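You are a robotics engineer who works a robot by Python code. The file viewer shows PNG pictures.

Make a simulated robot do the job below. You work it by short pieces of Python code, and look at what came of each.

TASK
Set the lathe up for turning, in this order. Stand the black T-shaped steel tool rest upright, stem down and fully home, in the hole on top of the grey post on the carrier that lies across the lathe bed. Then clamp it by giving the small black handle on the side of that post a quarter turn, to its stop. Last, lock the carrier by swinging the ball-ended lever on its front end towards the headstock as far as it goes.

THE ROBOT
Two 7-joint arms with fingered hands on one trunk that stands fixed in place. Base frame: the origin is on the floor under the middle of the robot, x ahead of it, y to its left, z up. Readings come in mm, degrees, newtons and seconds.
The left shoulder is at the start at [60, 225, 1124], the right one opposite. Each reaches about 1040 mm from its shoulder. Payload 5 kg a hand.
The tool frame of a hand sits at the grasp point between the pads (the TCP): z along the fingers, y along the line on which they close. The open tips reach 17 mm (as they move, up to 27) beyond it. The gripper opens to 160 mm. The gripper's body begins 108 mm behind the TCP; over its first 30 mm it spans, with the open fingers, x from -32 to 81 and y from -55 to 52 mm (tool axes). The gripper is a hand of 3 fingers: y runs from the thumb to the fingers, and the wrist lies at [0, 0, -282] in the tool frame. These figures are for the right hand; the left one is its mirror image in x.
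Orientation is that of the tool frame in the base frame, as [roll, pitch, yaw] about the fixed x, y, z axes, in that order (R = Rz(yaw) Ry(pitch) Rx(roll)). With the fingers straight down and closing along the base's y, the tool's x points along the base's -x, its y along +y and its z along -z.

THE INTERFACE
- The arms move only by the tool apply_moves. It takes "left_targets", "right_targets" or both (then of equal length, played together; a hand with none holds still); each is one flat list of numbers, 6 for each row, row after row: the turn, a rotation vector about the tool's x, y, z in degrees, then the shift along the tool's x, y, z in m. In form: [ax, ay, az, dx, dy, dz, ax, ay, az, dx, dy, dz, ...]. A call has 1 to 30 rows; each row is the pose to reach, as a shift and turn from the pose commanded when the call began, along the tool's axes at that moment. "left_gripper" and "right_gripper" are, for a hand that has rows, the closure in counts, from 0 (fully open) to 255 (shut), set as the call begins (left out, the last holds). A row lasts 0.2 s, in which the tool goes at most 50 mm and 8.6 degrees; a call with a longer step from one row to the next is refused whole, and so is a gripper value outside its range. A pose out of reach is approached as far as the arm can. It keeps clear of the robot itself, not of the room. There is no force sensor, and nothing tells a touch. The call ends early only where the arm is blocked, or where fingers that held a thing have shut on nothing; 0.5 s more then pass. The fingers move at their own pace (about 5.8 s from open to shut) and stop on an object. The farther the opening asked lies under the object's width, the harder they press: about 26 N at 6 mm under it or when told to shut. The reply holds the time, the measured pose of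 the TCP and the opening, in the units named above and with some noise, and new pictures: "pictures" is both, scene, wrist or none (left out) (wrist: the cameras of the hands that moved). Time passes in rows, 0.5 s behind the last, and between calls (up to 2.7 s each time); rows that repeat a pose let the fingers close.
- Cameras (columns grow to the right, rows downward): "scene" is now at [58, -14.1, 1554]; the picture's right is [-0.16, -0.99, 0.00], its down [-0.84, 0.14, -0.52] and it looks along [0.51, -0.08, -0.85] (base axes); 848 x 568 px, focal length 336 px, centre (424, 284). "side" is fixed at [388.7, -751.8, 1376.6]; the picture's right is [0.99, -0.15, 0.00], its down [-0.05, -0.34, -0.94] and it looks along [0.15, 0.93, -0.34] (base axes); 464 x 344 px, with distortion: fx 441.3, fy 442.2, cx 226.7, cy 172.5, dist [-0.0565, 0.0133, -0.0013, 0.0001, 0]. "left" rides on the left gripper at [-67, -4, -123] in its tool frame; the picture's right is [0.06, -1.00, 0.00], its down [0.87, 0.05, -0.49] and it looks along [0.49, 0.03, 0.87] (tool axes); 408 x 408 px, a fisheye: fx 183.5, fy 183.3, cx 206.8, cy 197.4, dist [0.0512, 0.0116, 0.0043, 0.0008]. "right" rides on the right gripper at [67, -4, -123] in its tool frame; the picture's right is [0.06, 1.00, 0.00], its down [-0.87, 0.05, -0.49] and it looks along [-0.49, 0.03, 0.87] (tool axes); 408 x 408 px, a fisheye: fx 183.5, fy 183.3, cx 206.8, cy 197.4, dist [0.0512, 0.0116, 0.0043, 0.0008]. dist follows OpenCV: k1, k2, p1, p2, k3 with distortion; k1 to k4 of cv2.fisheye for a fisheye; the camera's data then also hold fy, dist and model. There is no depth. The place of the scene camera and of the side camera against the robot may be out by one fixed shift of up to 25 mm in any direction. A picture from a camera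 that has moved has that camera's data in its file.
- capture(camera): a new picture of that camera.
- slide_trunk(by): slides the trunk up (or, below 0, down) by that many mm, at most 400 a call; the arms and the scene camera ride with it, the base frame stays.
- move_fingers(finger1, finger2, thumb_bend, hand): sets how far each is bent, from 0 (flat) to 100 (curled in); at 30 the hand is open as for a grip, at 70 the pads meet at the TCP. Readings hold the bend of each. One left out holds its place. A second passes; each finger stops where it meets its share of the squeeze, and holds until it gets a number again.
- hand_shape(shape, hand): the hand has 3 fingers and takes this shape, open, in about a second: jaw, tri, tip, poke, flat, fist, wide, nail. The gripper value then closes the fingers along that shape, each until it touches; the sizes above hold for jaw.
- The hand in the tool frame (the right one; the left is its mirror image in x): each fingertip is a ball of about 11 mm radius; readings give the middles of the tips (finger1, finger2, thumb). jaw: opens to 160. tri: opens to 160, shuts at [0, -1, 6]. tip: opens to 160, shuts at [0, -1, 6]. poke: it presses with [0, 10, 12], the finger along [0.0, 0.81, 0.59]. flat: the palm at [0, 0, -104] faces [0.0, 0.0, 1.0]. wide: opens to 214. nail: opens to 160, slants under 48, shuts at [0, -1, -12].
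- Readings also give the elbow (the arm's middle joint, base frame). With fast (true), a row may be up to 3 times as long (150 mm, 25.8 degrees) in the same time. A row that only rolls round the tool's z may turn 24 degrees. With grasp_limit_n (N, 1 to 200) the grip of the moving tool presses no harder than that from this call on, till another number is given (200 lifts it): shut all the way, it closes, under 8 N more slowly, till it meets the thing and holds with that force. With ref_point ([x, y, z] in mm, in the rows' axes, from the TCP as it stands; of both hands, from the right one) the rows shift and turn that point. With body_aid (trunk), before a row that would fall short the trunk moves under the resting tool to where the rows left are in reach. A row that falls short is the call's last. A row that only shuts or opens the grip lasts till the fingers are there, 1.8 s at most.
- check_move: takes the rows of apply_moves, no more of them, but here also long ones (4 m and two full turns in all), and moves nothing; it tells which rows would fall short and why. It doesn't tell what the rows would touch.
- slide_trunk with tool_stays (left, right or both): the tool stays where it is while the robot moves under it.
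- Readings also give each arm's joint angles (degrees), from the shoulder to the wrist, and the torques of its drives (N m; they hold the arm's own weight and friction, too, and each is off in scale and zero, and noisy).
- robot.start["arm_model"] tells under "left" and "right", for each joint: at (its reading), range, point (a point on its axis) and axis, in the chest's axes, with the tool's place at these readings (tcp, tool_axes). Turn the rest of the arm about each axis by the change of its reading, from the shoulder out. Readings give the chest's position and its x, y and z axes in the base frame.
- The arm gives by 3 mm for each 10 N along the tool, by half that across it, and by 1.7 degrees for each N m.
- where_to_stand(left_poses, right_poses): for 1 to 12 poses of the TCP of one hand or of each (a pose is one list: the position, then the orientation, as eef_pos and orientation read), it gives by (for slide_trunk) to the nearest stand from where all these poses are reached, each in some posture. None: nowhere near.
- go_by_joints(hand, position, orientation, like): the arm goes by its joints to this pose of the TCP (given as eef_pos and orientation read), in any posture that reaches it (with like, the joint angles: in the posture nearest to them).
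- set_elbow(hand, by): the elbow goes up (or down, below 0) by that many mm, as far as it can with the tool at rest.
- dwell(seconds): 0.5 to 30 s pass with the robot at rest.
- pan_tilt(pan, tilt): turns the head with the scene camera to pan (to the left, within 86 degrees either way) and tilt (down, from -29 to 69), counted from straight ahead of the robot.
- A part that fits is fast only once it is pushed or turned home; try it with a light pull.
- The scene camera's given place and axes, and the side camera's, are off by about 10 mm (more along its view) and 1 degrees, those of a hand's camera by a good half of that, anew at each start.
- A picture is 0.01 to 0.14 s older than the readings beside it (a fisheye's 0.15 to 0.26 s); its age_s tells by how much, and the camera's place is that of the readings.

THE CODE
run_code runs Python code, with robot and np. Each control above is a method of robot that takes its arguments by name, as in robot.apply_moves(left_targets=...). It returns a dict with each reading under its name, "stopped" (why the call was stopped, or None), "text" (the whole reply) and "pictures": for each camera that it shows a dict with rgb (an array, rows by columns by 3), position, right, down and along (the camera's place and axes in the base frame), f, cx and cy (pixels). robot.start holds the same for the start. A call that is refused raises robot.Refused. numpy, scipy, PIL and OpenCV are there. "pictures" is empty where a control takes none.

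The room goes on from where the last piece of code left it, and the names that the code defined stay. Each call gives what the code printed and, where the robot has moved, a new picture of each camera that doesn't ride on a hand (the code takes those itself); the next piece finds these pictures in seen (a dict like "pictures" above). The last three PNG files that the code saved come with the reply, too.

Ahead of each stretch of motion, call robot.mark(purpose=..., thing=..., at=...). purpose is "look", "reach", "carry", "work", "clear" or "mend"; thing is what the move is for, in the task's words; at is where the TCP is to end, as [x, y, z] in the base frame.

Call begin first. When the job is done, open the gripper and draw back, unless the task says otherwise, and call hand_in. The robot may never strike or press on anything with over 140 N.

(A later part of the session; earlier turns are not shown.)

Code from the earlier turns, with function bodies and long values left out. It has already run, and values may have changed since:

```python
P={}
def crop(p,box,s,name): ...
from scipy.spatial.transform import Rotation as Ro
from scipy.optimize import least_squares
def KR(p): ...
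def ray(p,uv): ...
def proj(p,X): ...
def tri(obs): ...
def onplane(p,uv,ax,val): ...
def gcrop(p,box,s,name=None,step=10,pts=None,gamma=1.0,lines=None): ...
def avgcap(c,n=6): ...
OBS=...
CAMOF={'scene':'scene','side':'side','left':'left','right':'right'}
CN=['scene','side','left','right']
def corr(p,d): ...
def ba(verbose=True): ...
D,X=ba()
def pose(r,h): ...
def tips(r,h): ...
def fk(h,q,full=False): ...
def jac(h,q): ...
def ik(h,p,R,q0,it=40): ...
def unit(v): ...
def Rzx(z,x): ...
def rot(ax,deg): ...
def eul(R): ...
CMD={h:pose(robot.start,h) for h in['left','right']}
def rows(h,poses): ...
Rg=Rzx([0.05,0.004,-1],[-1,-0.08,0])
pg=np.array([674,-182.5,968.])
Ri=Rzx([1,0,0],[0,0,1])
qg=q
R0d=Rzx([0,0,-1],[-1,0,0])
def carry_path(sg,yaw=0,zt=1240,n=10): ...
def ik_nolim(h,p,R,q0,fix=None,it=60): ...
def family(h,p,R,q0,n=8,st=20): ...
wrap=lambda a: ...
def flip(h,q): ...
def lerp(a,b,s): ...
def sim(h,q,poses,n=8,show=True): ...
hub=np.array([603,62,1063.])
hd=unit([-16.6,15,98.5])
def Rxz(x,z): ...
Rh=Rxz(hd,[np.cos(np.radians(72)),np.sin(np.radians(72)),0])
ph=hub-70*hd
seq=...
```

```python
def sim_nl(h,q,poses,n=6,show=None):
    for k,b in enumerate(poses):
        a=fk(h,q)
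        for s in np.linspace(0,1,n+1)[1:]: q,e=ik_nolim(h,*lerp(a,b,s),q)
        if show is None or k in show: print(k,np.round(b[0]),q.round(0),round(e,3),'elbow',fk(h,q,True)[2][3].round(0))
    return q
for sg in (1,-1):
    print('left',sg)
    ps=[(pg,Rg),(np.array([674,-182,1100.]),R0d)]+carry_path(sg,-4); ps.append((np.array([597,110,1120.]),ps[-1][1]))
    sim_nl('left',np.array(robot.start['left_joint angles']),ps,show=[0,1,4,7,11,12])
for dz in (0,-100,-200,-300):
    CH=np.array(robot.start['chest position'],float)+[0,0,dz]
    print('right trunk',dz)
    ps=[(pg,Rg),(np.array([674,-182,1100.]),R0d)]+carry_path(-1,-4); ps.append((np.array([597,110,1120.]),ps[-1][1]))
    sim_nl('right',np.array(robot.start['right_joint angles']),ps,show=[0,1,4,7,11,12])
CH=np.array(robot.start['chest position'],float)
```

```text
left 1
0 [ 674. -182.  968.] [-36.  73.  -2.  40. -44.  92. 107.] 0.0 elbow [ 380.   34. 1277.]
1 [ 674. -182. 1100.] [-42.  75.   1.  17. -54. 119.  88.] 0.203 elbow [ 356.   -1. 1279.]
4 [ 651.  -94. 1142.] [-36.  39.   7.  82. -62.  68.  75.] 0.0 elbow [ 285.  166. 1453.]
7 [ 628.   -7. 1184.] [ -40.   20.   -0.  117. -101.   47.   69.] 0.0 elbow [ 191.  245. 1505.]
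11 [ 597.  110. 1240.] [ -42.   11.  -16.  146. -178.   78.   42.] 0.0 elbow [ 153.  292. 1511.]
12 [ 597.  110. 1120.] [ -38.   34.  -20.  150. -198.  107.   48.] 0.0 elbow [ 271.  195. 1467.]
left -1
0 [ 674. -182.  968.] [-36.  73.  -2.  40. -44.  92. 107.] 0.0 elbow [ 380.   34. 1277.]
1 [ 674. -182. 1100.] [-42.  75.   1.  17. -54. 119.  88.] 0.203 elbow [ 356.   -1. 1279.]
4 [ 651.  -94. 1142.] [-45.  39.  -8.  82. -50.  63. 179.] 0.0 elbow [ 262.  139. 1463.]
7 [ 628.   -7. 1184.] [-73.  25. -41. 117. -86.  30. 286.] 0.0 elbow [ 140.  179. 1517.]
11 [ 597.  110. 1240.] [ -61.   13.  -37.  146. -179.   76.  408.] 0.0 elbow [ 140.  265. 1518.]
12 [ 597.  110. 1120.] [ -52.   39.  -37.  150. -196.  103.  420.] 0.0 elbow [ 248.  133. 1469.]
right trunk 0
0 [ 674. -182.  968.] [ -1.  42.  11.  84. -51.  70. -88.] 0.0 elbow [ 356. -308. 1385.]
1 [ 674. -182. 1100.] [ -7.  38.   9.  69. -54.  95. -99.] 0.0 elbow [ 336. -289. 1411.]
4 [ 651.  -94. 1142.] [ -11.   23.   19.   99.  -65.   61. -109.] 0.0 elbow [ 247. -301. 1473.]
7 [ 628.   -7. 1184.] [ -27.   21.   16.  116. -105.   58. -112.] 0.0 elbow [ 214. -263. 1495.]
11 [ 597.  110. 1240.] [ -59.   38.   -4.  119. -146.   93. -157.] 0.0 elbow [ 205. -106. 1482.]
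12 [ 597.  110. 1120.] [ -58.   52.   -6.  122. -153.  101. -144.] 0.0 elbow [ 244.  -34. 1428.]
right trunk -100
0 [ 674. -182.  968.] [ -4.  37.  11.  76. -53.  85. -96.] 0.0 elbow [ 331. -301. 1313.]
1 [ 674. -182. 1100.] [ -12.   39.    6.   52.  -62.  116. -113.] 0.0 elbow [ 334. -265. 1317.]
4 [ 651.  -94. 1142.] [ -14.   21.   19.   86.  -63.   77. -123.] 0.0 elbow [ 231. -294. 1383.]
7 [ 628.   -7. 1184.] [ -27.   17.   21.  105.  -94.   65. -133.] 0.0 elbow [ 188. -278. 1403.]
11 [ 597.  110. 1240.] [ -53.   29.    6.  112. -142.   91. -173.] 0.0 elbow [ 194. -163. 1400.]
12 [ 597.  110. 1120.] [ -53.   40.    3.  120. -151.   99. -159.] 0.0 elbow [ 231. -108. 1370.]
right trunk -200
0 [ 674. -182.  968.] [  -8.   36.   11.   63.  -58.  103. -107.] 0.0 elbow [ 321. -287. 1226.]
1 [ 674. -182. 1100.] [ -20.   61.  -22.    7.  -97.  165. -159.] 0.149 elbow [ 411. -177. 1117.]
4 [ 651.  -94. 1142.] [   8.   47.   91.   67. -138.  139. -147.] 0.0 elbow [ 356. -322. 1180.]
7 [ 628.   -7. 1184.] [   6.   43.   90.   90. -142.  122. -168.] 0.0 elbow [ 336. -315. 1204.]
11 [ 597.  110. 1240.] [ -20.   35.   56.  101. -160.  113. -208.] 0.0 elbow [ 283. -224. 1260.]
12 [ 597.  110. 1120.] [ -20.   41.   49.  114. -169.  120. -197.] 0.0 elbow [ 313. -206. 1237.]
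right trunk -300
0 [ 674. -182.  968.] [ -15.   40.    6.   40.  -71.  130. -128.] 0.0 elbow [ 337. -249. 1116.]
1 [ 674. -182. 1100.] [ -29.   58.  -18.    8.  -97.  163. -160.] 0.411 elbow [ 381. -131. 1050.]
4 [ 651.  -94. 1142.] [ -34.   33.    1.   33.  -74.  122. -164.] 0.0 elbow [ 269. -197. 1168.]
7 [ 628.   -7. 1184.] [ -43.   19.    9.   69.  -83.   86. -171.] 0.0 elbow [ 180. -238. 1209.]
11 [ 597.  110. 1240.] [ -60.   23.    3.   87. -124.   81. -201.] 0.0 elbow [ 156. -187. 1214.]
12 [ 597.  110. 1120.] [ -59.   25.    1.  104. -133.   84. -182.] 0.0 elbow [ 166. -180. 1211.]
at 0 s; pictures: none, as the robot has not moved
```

```python
def rows(h,poses):
    p0,R0=CMD[h]; out=[]; prev=np.zeros(3)
    for p,R in poses:
        v=np.degrees(Ro.from_matrix(R0.T@R).as_rotvec()); n=np.linalg.norm(v)
        if n>90:
            w=v/n*(n-360)
            if np.linalg.norm(w-prev)<np.linalg.norm(v-prev): v=w
        prev=v; out+=list(v)+list(R0.T@(np.array(p)-p0)/1000)
    return [float(v) for v in out]
for yaw in (-10,-4,0,5,10):
    ps=[(pg,Rg),(np.array([674,-182,1060.]),R0d)]+carry_path(-1,yaw)
    ps.append((np.array([597,110,1110.]),ps[-1][1]))
    print(yaw,robot.check_move(right_targets=rows('right',ps))['text'].split('\n')[0])
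base=[(pg,Rg),(np.array([674,-182,1060.]),R0d)]+carry_path(-1,-4); base.append((np.array([597,110,1120.]),base[-1][1])); base.append((np.array([540,110,1120.]),base[-1][1]))
qins=np.array([-58,52,-6,122,-153,101,-144.])
for yaw,tilt in [(72,0),(72,25),(90,25),(90,40),(50,0),(50,25),(90,60)]:
    Rh=Rxz(hd,[np.cos(np.radians(yaw)),np.sin(np.radians(yaw)),0])@rot([0,1,0],-tilt)
    mid=(np.array([520,20,1080.]),Rzx([0.6,0.3,-0.7],[0,0,1]))
    seq=[mid,(ph-60*Rh[:,2],Rh),(ph,Rh)]+[(hub+rot([0,1,0],a)@(ph-hub),rot([0,1,0],a)@Rh) for a in (30,60,90)]
    print(yaw,tilt,Rh[:,2],robot.check_move(right_targets=rows('right',base+seq))['text'].split('\n')[0])
    sim_nl('right',qins,[base[-1]]+seq,show=[1,3,6])
```

```text
-10 every row is in reach
-4 every row is in reach
0 every row is in reach
5 every row is in reach
10 every row is in reach
72 0 [ 0.33  0.94 -0.09] right hand would fall short: row 16, 17, 18, 19 (row 16: joint 4, 5, 7 at its end (1 is at the shoulder); short by 76.0 mm and 78.0 degrees; another posture of the arm reaches the last pose; with body_aid the robot looks for a place from which the rows are in reach)
1 [ 520.   20. 1080.] [ -30.   14.    6.  135. -106.   24. -181.] 0.0 elbow [ 177. -288. 1505.]
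3 [615.  52. 995.] [  54.   89.   73.  115. -231.  -13. -150.] 0.0 elbow [ 325. -509. 1019.]
6 [ 535.   52. 1051.] [  43.   62.   66.  110. -174.  -41.  -85.] 0.0 elbow [ 349. -491. 1214.]
72 25 [ 0.36  0.79 -0.49] right hand would fall short: row 16, 17, 18 (row 16: joint 5, 7 at its end (1 is at the shoulder); short by 35.0 mm and 27.0 degrees; another posture of the arm reaches the last pose; with body_aid the robot looks for a place from which the rows are in reach)
1 [ 520.   20. 1080.] [ -30.   14.    6.  135. -106.   24. -181.] 0.0 elbow [ 177. -288. 1505.]
3 [615.  52. 995.] [  31.   50.   50.  118. -198.    1. -158.] 0.0 elbow [ 351. -441. 1300.]
6 [ 535.   52. 1051.] [  19.   58.   42.   83. -143.  -86.  -83.] 0.0 elbow [ 405. -375. 1267.]
90 25 [ 0.09  0.83 -0.54] right hand would fall short: row 16, 17, 18 (row 16: joint 5, 7 at its end (1 is at the shoulder); short by 31.0 mm and 27.0 degrees; another posture of the arm reaches the last pose; with body_aid the robot looks for a place from which the rows are in reach)
1 [ 520.   20. 1080.] [ -30.   14.    6.  135. -106.   24. -181.] 0.0 elbow [ 177. -288. 1505.]
3 [615.  52. 995.] [  29.   54.   50.  103. -177.  -31. -171.] 0.0 elbow [ 370. -431. 1278.]
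6 [ 535.   52. 1051.] [  22.   67.   42.   79. -131.  -95.  -93.] 0.0 elbow [ 422. -380. 1208.]
90 40 [ 0.12  0.66 -0.74] every row is in reach
1 [ 520.   20. 1080.] [ -30.   14.    6.  135. -106.   24. -181.] 0.0 elbow [ 177. -288. 1505.]
3 [615.  52. 995.] [ -19.   38.   -9.  103. -123.  -42. -199.] 0.0 elbow [ 326. -246. 1426.]
6 [ 535.   52. 1051.] [  -1.   67.   11.   61.  -95. -133.  -82.] 0.0 elbow [ 445. -254. 1240.]
50 0 [ 0.64  0.76 -0.01] right hand would fall short: row 16, 17, 18, 19 (row 16: joint 4, 5, 7 at its end (1 is at the shoulder); short by 70.0 mm and 64.0 degrees; another posture of the arm reaches the last pose; with body_aid the robot looks for a place from which the rows are in reach)
1 [ 520.   20. 1080.] [ -30.   14.    6.  135. -106.   24. -181.] 0.0 elbow [ 177. -288. 1505.]
3 [615.  52. 995.] [  29.   61.   35.  129. -243.   62. -157.] 0.0 elbow [ 390. -431. 1228.]
6 [ 535.   52. 1051.] [  27.   41.   52.  111. -175.  -38.  -75.] 0.0 elbow [ 324. -419. 1359.]
50 25 [ 0.65  0.63 -0.42] right hand would fall short: row 16, 17, 18 (row 16: joint 5, 7 at its end (1 is at the shoulder); short by 32.0 mm and 20.0 degrees; another posture of the arm reaches the last pose; with body_aid the robot looks for a place from which the rows are in reach)
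1 [ 520.   20. 1080.] [ -30.   14.    6.  135. -106.   24. -181.] 0.0 elbow [ 177. -288. 1505.]
3 [615.  52. 995.] [  10.   41.   28.  131. -202.   43. -153.] 0.0 elbow [ 349. -352. 1375.]
6 [ 535.   52. 1051.] [   1.   46.   22.   85. -142.  -84.  -75.] 0.0 elbow [ 373. -304. 1365.]
90 60 [ 0.15  0.37 -0.92] right hand would fall short: row 20 (row 20: joint 6 at its end (1 is at the shoulder); short by 13.0 mm and 20.0 degrees; no clear posture reaches the last pose from here; it does with the tool turned by [11.0, 20.0, -20.0] degrees about the base axes; with body_aid the robot looks for a place from which the rows are in reach)
1 [ 520.   20. 1080.] [ -30.   14.    6.  135. -106.   24. -181.] 0.0 elbow [ 177. -288. 1505.]
3 [615.  52. 995.] [  10.   48.   48.   98.  -67.   56. -317.] 0.0 elbow [ 377. -335. 1347.]
6 [ 535.   52. 1051.] [  -3.   84.   40.   31.  -93.  183. -386.] 0.181 elbow [ 460. -183. 1151.]
at 0 s; pictures: scene, side
```

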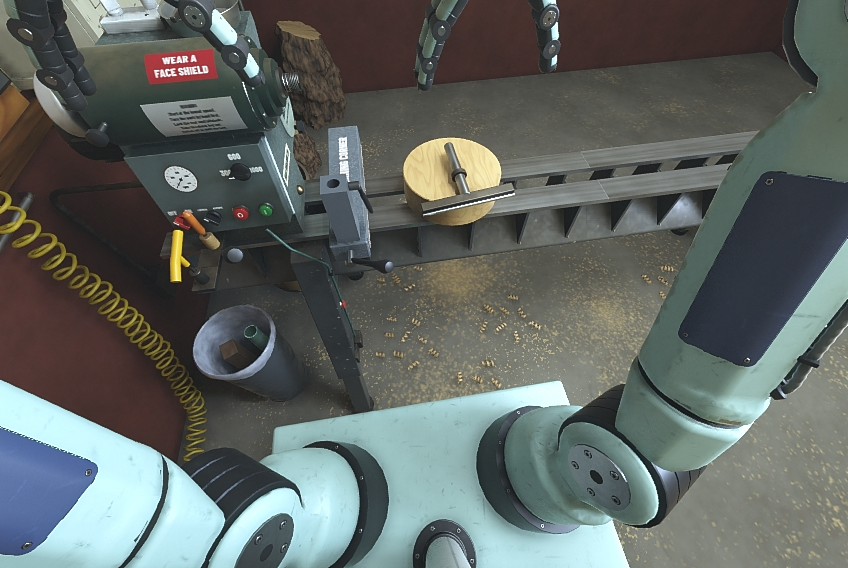

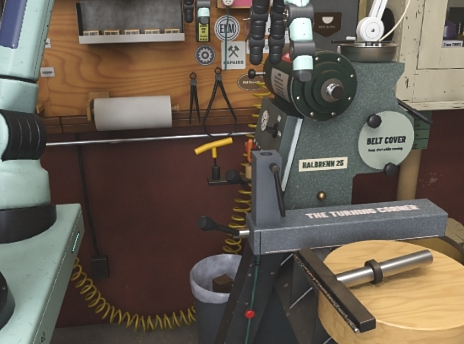

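```python
LOG=[]
def ease(n):
    t=np.arange(1,n+1)/n; return 0.5-0.5*np.cos(np.pi*t)
def line(h,b,n): 
    a=CMD[h]; return [lerp(a,b,s) for s in ease(n)]
def report(r,h):
    p,R=pose(r,h); pc,Rc=CMD[h]
    print(h,'t',r['t'],'stopped',r['stopped'],'pos',p,'err',p-pc,'rot err',np.degrees(Ro.from_matrix(R@Rc.T).as_rotvec()),'open',r[h+'_opening'],'bend',r[h+'_bend'])
    print('   tips',r[h+'_fingertips'],'q',r[h+'_joint angles'],'tau',r[h+'_joint torques'],'elbow',r[h+'_elbow'],'chest',r['chest position'])
def go(h,poses,grip=None,other=None,ogrip=None,**kw):
    global last
    a={h+'_targets':rows(h,poses)}; o='left' if h=='right' else 'right'
    if grip is not None: a[h+'_gripper']=int(grip)
    if other is not None:
        a[o+'_targets']=rows(o,other)
        if ogrip is not None: a[o+'_gripper']=int(ogrip)
    r=robot.apply_moves(**a,**kw); last=r; LOG.append(r)
    CMD[h]=(np.array(poses[-1][0],float),poses[-1][1])
    if other is not None: CMD[o]=(np.array(other[-1][0],float),other[-1][1]); report(r,o)
    report(r,h)
    if r['stopped']: print(r['text'])
    return r
robot.mark(purpose='reach',thing='black T-shaped steel tool rest',at=[674,-182,968])
r=go('right',line('right',(pg-75*Rg[:,2],Rg),16),grip=150)
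P['r1']=avgcap('right'); P['side1']=avgcap('side'); P['scene1']=avgcap('scene'); r1=r
T=tips(r,'right')
gcrop(corr(P['r1'],D['right']),(70,70,370,330),4.5,'a.png',pts=np.vstack([T]+list(X.values())),gamma=0.7)
gcrop(corr(P['side1'],D['side']),(280,150,464,344),6,'b.png',pts=T,gamma=0.7)
gcrop(corr(P['scene1'],D['scene']),(390,90,540,230),8,'c.png',pts=T,gamma=0.7)
```

```text
right t 3.8 stopped None pos [ 669.  -183.1 1042.9] err [-1.25 -0.3  -0.01] rot err [ 0.09  0.18 -0.07] open 65.2 bend [54.0, 54.0, 54.0]
   tips [[15.0, 42.7, 6.0], [-15.1, 42.7, 5.8], [-0.6, -45.6, 4.5]] q [-3.7, 37.3, 10.3, 79.7, -51.2, 80.1, -93.8] tau [-11.12, -22.46, 4.02, -4.78, -0.16, -0.02, 0.0] elbow [332.8, -301.4, 1411.9] chest [-0.6, 0.0, 1124.1]
at 4 s; pictures: scene, side, a.png, b.png, c.png
```

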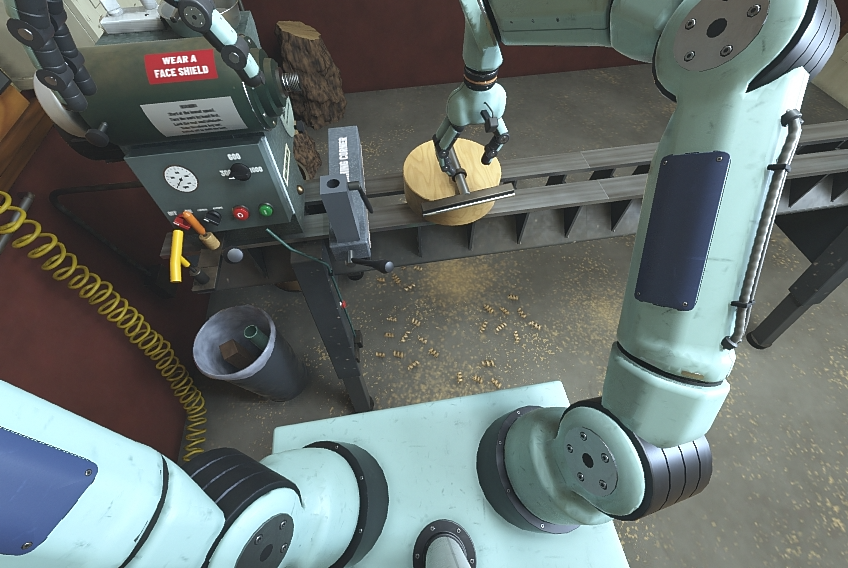

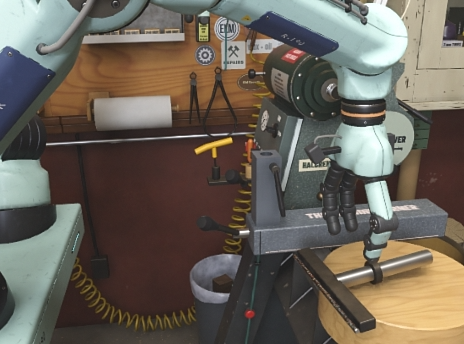

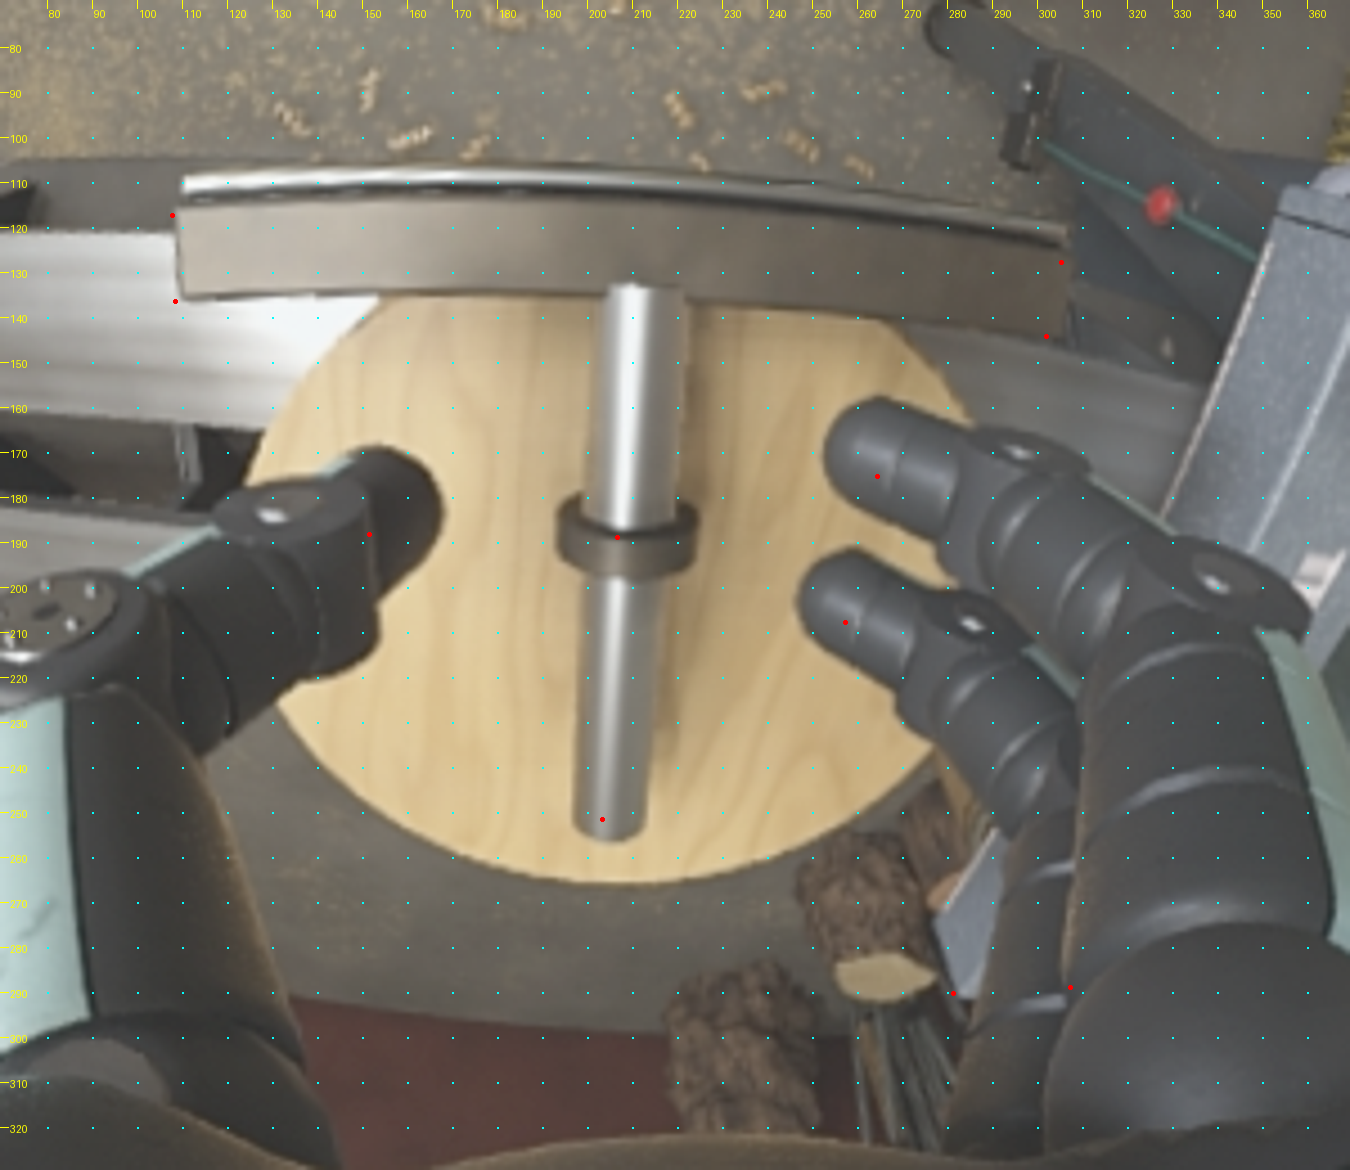

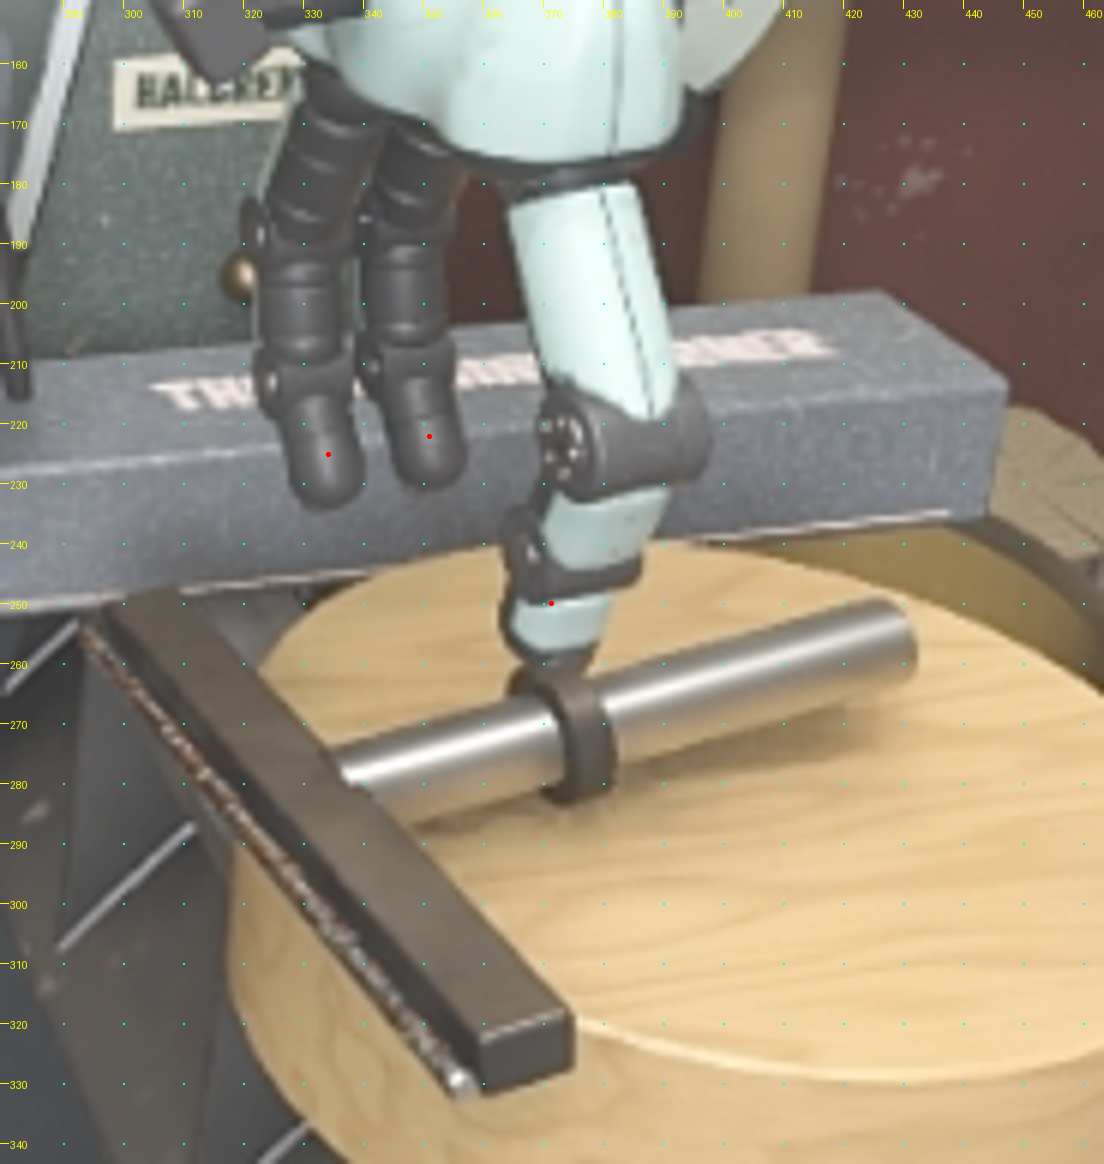

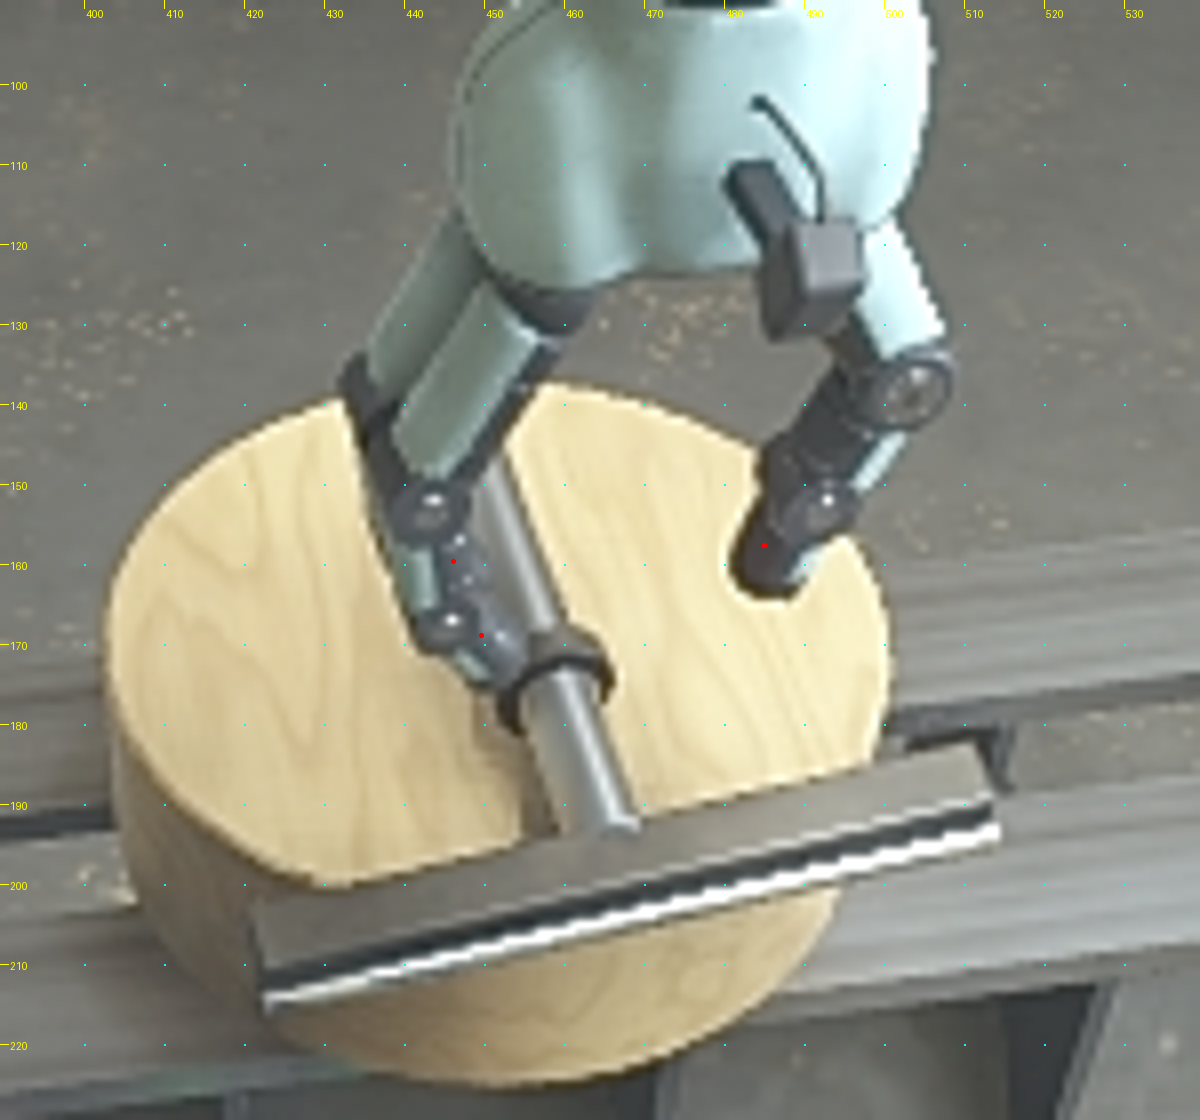

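```python
CAMOF.update({'r1':'right','side1':'side','scene1':'scene'})
for n,uv in {'bRF':(108.7,115.7),'bRB':(110,135.3),'bLF':(307.3,126),'bLB':(305,144),'collar':(209,188),'stemend':(205,251),'cBR':(282,291)}.items(): OBS[n]['r1']=uv
S=robot.start
TIPOBS=[('r1',r1,'right',0,(266.5,171.3)),('r1',r1,'right',1,(258.7,203.3)),('r1',r1,'right',2,(153.3,183)),
('side1',r1,'right',0,(333.8,227.7)),('side1',r1,'right',1,(351,224.8)),('side1',r1,'right',2,(371,254.5)),
('scene1',r1,'right',2,(485.3,160)),('scene1',r1,'right',0,(451,171)),
('side',S,'right',0,(255.3,58)),('side',S,'right',1,(274.5,57.5)),('side',S,'right',2,(302,72.5)),('side',S,'left',1,(188.3,18)),('side',S,'left',2,(203.3,18)),
('scene',S,'left',1,(77,100.5)),('scene',S,'left',0,(87,85.5)),('scene',S,'left',2,(254,77.5)),('scene',S,'right',0,(424,82)),('scene',S,'right',2,(547,63.5)),
('left',S,'left',0,(101.5,179.5)),('left',S,'left',1,(112,208)),('left',S,'left',2,(316.5,185)),
('right',S,'right',2,(101,181)),('right',S,'right',0,(316,175)),('right',S,'right',1,(306,204))]
def ba(verbose=True):
    names=list(OBS); X0=[tri([(P[c],uv) for c,uv in OBS[n].items()])[0] for n in names]
    TT=[(c,tips(r,h)[i],pose(r,h)[1][:,2],np.array(uv)) for c,r,h,i,uv in TIPOBS]
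    def res(v):
        D={c:v[6*i:6*i+6] for i,c in enumerate(CN)}; X=dict(zip(names,v[25:].reshape(-1,3)))
        Q={k:corr(P[k],D[CAMOF[k]]) for k in CAMOF}; r=[v[24]/1.5]
        for n in names:
            for c,uv in OBS[n].items(): r+=list((proj(Q[c],X[n])[0]-uv)/0.6)
        for c,t,z,uv in TT: r+=list((proj(Q[c],t+z*v[24])[0]-uv)/1.0)
        for c in CN:
            s=(14,0.8) if c in('scene','side') else (3.5,0.45)
            r+=list(D[c][:3]/s[0])+list(D[c][3:]/s[1])
        for n in ['pBL','pBR','pFR','pFL']: r.append((X[n][2]-X['hole'][2])/0.3)
        for n in ['cBL','cBR']: r.append((X[n][2]-X['cFR'][2])/0.7)
        return np.array(r)
    s=least_squares(res,np.r_[np.zeros(25),np.ravel(X0)],loss='soft_l1')
    v=s.x; D={c:v[6*i:6*i+6] for i,c in enumerate(CN)}; X=dict(zip(names,v[25:].reshape(-1,3)))
    sd=np.sqrt(np.diag(np.linalg.inv(s.jac.T@s.jac)))[25:].reshape(-1,3)
    if verbose:
        print('tip dz',v[24])
        for c in CN: print(c,D[c])
        for i,n in enumerate(names): print(n,X[n],sd[i],{c:round(float(np.linalg.norm(proj(corr(P[c],D[CAMOF[c]]),X[n])[0]-uv)),1) for c,uv in OBS[n].items()})
        print([(c,list((proj(corr(P[c],D[CAMOF[c]]),t+z*v[24])[0]-uv).round(1).tolist())) for c,t,z,uv in TT])
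    return D,X
D,X=ba()
Q={k:corr(P[k],D[CAMOF[k]]) for k in CAMOF}
# blank top circle
E=[('right',uv) for uv in [(155.5,193),(240.5,193),(198,230.5),(166,165),(220,162)]]+[('scene',uv) for uv in [(402.5,170),(501,172),(451,136.5),(430,200.5)]]+[('side',uv) for uv in [(378,239),(432,329.5),(322.5,261),(376,320)]]+[('r1',uv) for uv in [(207,265.7),(150,245.5),(124,178),(156,135.5),(266,140),(285,163),(276,235)]]
f=lambda v:[np.linalg.norm(onplane(Q[c],uv,2,v[2])[:2]-v[:2])-v[3] for c,uv in E]
s=least_squares(f,[760,-172,949,127]); print('blank',s.x,np.round(s.fun,1))
def width(c,a,b,Xc):
    o,d1=ray(Q[c],a);_,d2=ray(Q[c],b); return 2*np.linalg.norm(Xc-o)*np.sin(np.arccos(d1@d2)/2)
print('collar dia',width('r1',(193,187),(224.7,188.5),X['collar']),'stem',width('r1',(199,178),(219.6,179),X['collar']-[12,0,1]))
```

```text
tip dz 0.6228355756958857
scene [-22.18   0.44  -9.15   0.67   0.53  -0.06]
side [-2.68  4.58  7.7   0.41  0.4  -0.7 ]
left [-2.15  2.27 -1.24  0.09 -0.04  0.36]
right [-4.1   5.45  0.52 -0.04 -0.45 -0.57]
pBL [ 623.88  139.77 1085.64] [1.51 1.1  1.73] {'scene': 0.5, 'side': 0.6, 'left': 0.9}
pBR [ 622.64   87.76 1085.63] [1.46 1.08 1.73] {'scene': 0.3, 'side': 0.9, 'left': 0.5}
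pFR [ 572.06   86.5  1085.66] [1.08 1.   1.73] {'scene': 0.3, 'side': 0.6, 'left': 0.1, 'right': 1.3}
pFL [ 571.98  139.66 1085.64] [1.11 1.02 1.73] {'scene': 0.4, 'side': 0.0, 'left': 0.5, 'right': 0.8}
hole [ 598.07  113.54 1085.65] [1.1  1.01 1.72] {'scene': 0.3, 'side': 0.1, 'left': 0.2}
cBL [1020.92  161.26  927.98] [3.01 2.61 2.46] {'scene': 0.4, 'side': 0.1, 'right': 0.5}
cBR [1019.97   72.5   927.86] [2.85 2.15 2.43] {'scene': 0.4, 'side': 0.1, 'right': 0.2, 'r1': 0.8}
cFR [565.51  73.68 927.86] [1.4  1.65 2.37] {'scene': 1.3, 'side': 0.2, 'left': 1.3, 'right': 0.4}
bLB [636.51 -67.62 960.3 ] [0.87 1.09 2.15] {'scene': 0.9, 'side': 0.5, 'left': 0.3, 'right': 0.3, 'r1': 0.2}
bLF [615.33 -69.57 957.41] [0.96 1.03 2.06] {'scene': 0.4, 'side': 0.6, 'left': 0.3, 'right': 0.2, 'r1': 0.6}
bRB [ 653.09 -294.02  976.72] [0.86 0.89 1.93] {'scene': 0.8, 'side': 0.2, 'left': 0.4, 'right': 0.7, 'r1': 0.2}
bRF [ 632.04 -296.15  973.56] [0.82 0.88 1.93] {'scene': 0.3, 'side': 0.1, 'left': 0.2, 'right': 1.4, 'r1': 0.1}
collar [ 709.75 -176.64  969.6 ] [1.04 0.77 2.05] {'scene': 0.3, 'side': 0.0, 'left': 0.3, 'right': 0.2, 'r1': 0.1}
stemend [ 811.5  -168.26  980.58] [1.64 0.99 2.14] {'scene': 0.1, 'side': 0.2, 'right': 0.1, 'r1': 0.2}
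ball [458.11  33.46 975.09] [1.28 1.74 2.21] {'scene': 0.9, 'side': 0.5, 'left': 0.8, 'right': 1.2}
htip [621.47  51.22 969.02] [1.4  1.6  2.28] {'scene': 0.3, 'side': 0.1, 'right': 0.4}
lhub [537.47 118.07 900.85] [1.67 1.77 2.49] {'scene': 1.1, 'side': 0.4, 'left': 0.9, 'right': 1.1}
hhub [ 605.1    63.28 1067.84] [1.16 2.04 2.08] {'scene': 0.9, 'side': 0.1, 'left': 1.2}
[('r1', [-1.3, -1.6]), ('r1', [-0.4, -0.8]), ('r1', [-0.2, 0.0]), ('side1', [-0.0, 0.4]), ('side1', [-0.3, 0.1]), ('side1', [-0.1, -1.8]), ('scene1', [0.6, -0.8]), ('scene1', [-0.1, -0.3]), ('side', [0.5, 0.4]), ('side', [-0.1, 0.6]), ('side', [0.2, -0.4]), ('side', [0.6, -0.9]), ('side', [0.1, 0.3]), ('scene', [-0.1, -0.6]), ('scene', [-1.0, 0.0]), ('scene', [-0.9, -0.5]), ('scene', [0.1, 1.2]), ('scene', [-1.3, 0.8]), ('left', [0.3, -0.3]), ('left', [0.4, 1.0]), ('left', [-0.3, 0.0]), ('right', [0.4, 1.2]), ('right', [-0.1, 0.4]), ('right', [-0.2, 0.3])]
blank [ 761.45 -170.18  947.12  130.23] [-2.2  1.  -0.1  4.6 -1.3  0.2  1.2  1.9  1.2  1.4  0.7 -0.7 -0.9  0.8 -3.2 -0.3 -0.5 -0.9 -1.3 -1.5]
collar dia 38.681922464290146 stem 24.60330673639232
at 4 s; pictures: none, as the robot has not moved
```

```python
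CMD['right']=(CMD['right'][0]+[-1.1,-0.3,-0.2],rot([0.09,0.18,-0.07],0.12)@CMD['right'][1])
pg=np.array([675.0,-178.7,967.3]); Rg=Rzx([0.07,0.006,-1],[-1,-0.08,0])
r=go('right',line('right',(pg,Rg),9),grip=178)
P['r2']=avgcap('right'); P['side2']=avgcap('side'); r2=r
T=tips(r,'right')
gcrop(corr(P['r2'],D['right']),(70,70,370,330),4.5,'a.png',pts=np.vstack([T]+list(X.values())),gamma=0.7)
gcrop(corr(P['side2'],D['side']),(300,220,440,340),8,'b.png',pts=T,gamma=0.7)
```

```text
right t 5.8 stopped None pos [ 675.4 -178.4  969.8] err [0.4 0.3 2.5] rot err [ 0.18 -0.07 -0.16] open 47.0 bend [59.0, 58.0, 58.0]
   tips [[14.5, 33.7, 6.2], [-15.1, 34.5, 7.4], [0.3, -36.1, 5.1]] q [-1.5, 41.2, 10.0, 84.9, -50.2, 67.5, -86.5] tau [-9.79, -20.23, 2.75, -3.95, -0.59, -0.17, 0.03] elbow [354.3, -305.2, 1392.5] chest [-0.7, 0.2, 1124.3]
at 6 s; pictures: scene, side, a.png, b.png
```

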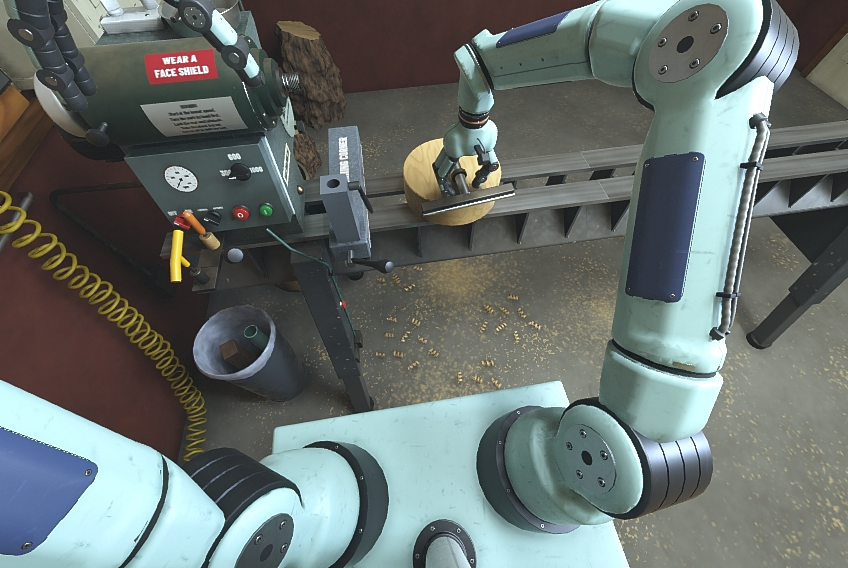

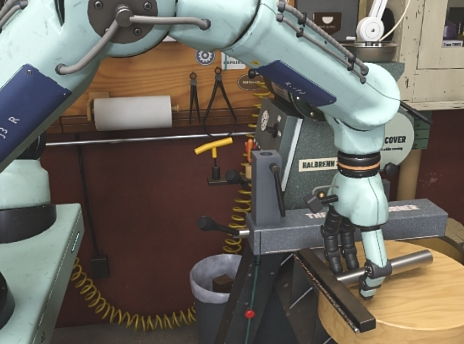

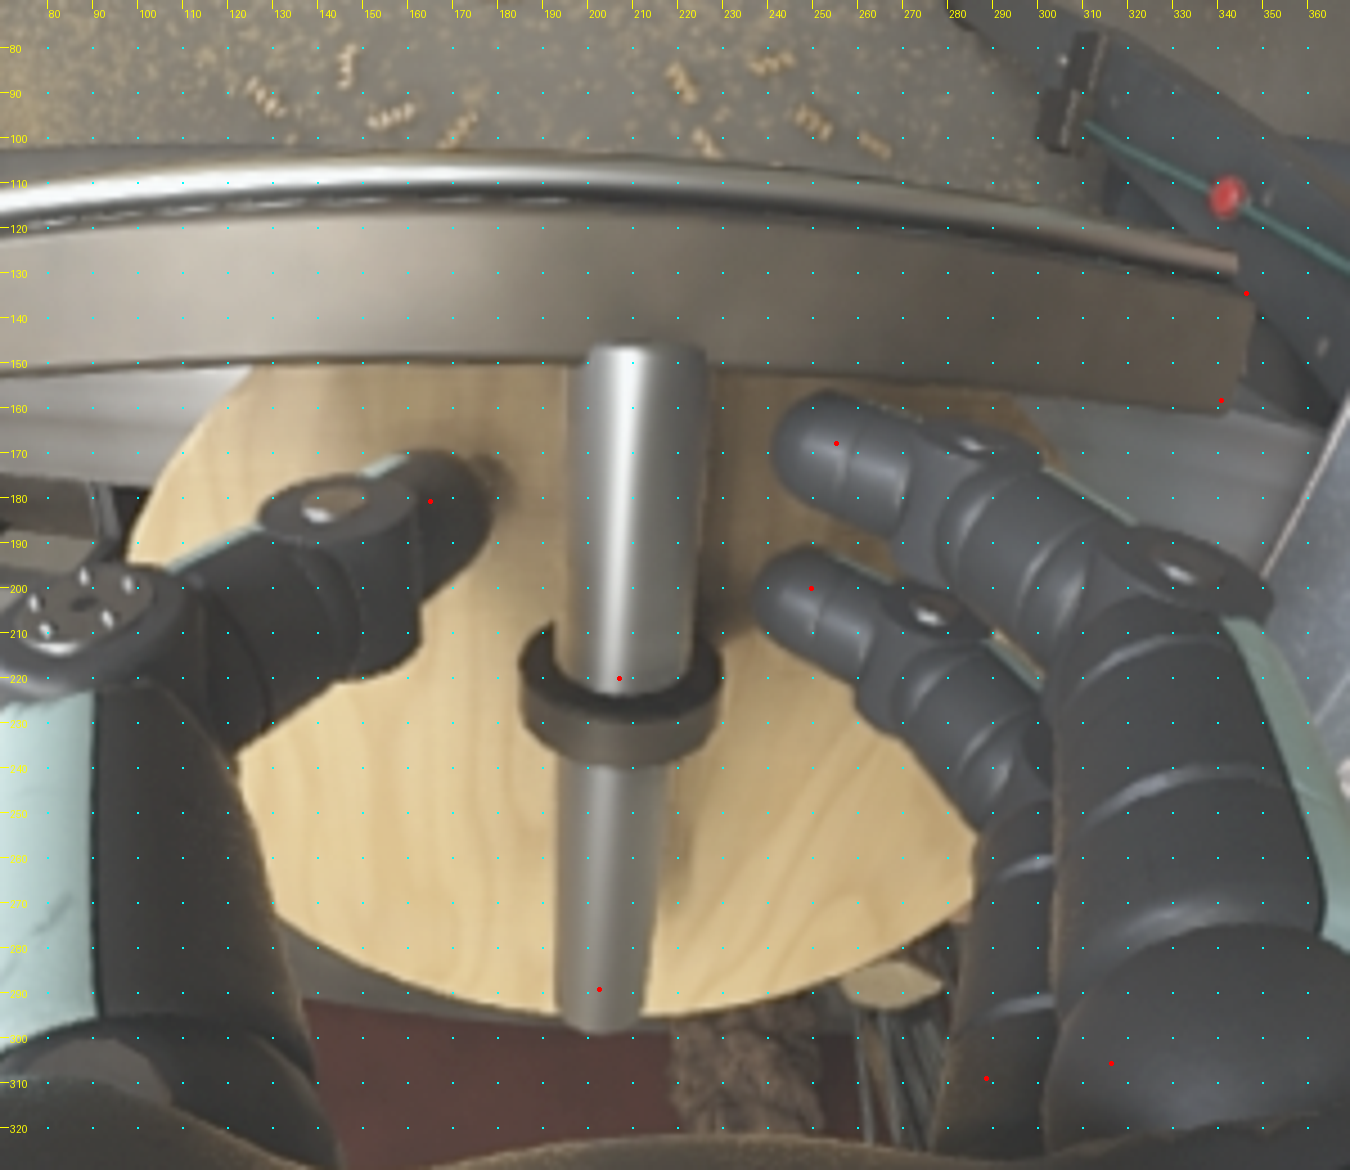

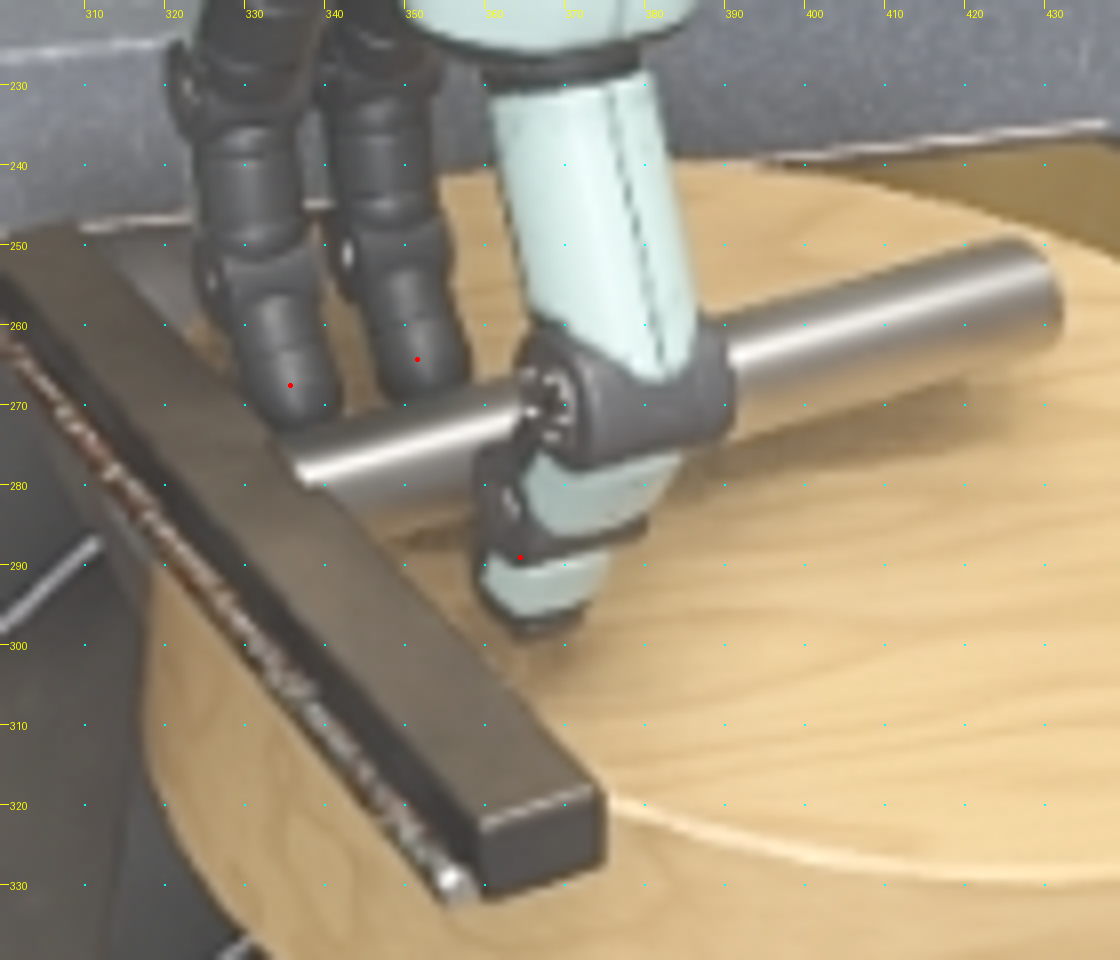

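```python
def campose(p): 
    K,R=KR(p); return np.array(p['position']),R.T
for k,r_ in (('right',S),('r1',r1),('r2',r2)):
    p,R=pose(r_,'right'); c,Rc=campose(P[k]); print(k,R.T@(c-p),eul(R.T@Rc))
print([robot.capture(camera='right')['pictures']['right']['position'] for _ in range(3)])
print(robot.capture(camera='right').keys())
for r_ in (r1,r2): print(jac('right',r_['right_joint angles'])[2], r_['right_joint torques'])
```

```text
right [  67.49   -4.31 -121.91] [np.float64(-29.49634224806883), np.float64(-0.061897209877644445), np.float64(86.34397153967384)]
r1 [  66.92   -4.   -123.3 ] [np.float64(-29.39613282779662), np.float64(0.02774257959183176), np.float64(86.4343740974836)]
r2 [  65.91   -4.87 -122.94] [np.float64(-29.571202025116406), np.float64(0.16524230335066217), np.float64(86.37926712776616)]
[array([ 601.5, -189.4, 1087.7]), array([ 601.5, -189.4, 1087.7]), array([ 601.5, -189.4, 1087.7])]
dict_keys(['stopped', 'text', 'taken', 'pictures'])
[-0.21 -0.57  0.17 -0.32 -0.   -0.01 -0.  ] [-11.12, -22.46, 4.02, -4.78, -0.16, -0.02, 0.0]
[-0.21 -0.58  0.18 -0.3  -0.   -0.02 -0.  ] [-9.79, -20.23, 2.75, -3.95, -0.59, -0.17, 0.03]
at 6 s; pictures: none, as the robot has not moved
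```

```python
pg=np.array([675.0,-178.3,970.0])
r=go('right',[(pg,Rg)]*7,grip=255)
P['r3']=avgcap('right'); P['side3']=avgcap('side'); r3=r
T=tips(r,'right')
gcrop(corr(P['r3'],D['right']),(50,70,370,330),4,'a.png',pts=np.vstack([T]+list(X.values())),gamma=0.7)
gcrop(corr(P['side3'],D['side']),(300,220,440,340),8,'b.png',pts=T,gamma=0.7)
```

```text
right t 7.6 stopped None pos [ 675.4 -178.6  969.6] err [ 0.4 -0.3 -0.4] rot err [ 0.08 -0.07 -0.07] open 19.4 bend [65.0, 66.0, 65.0]
   tips [[15.2, 20.0, 6.4], [-14.6, 20.4, 6.9], [0.9, -21.1, 4.8]] q [-1.7, 41.2, 9.9, 84.9, -50.3, 67.6, -86.6] tau [-10.23, -23.21, 3.87, -5.01, -0.47, -0.17, 0.03] elbow [354.3, -305.2, 1392.5] chest [-0.5, 0.0, 1124.1]
at 8 s; pictures: scene, side, a.png, b.png
```

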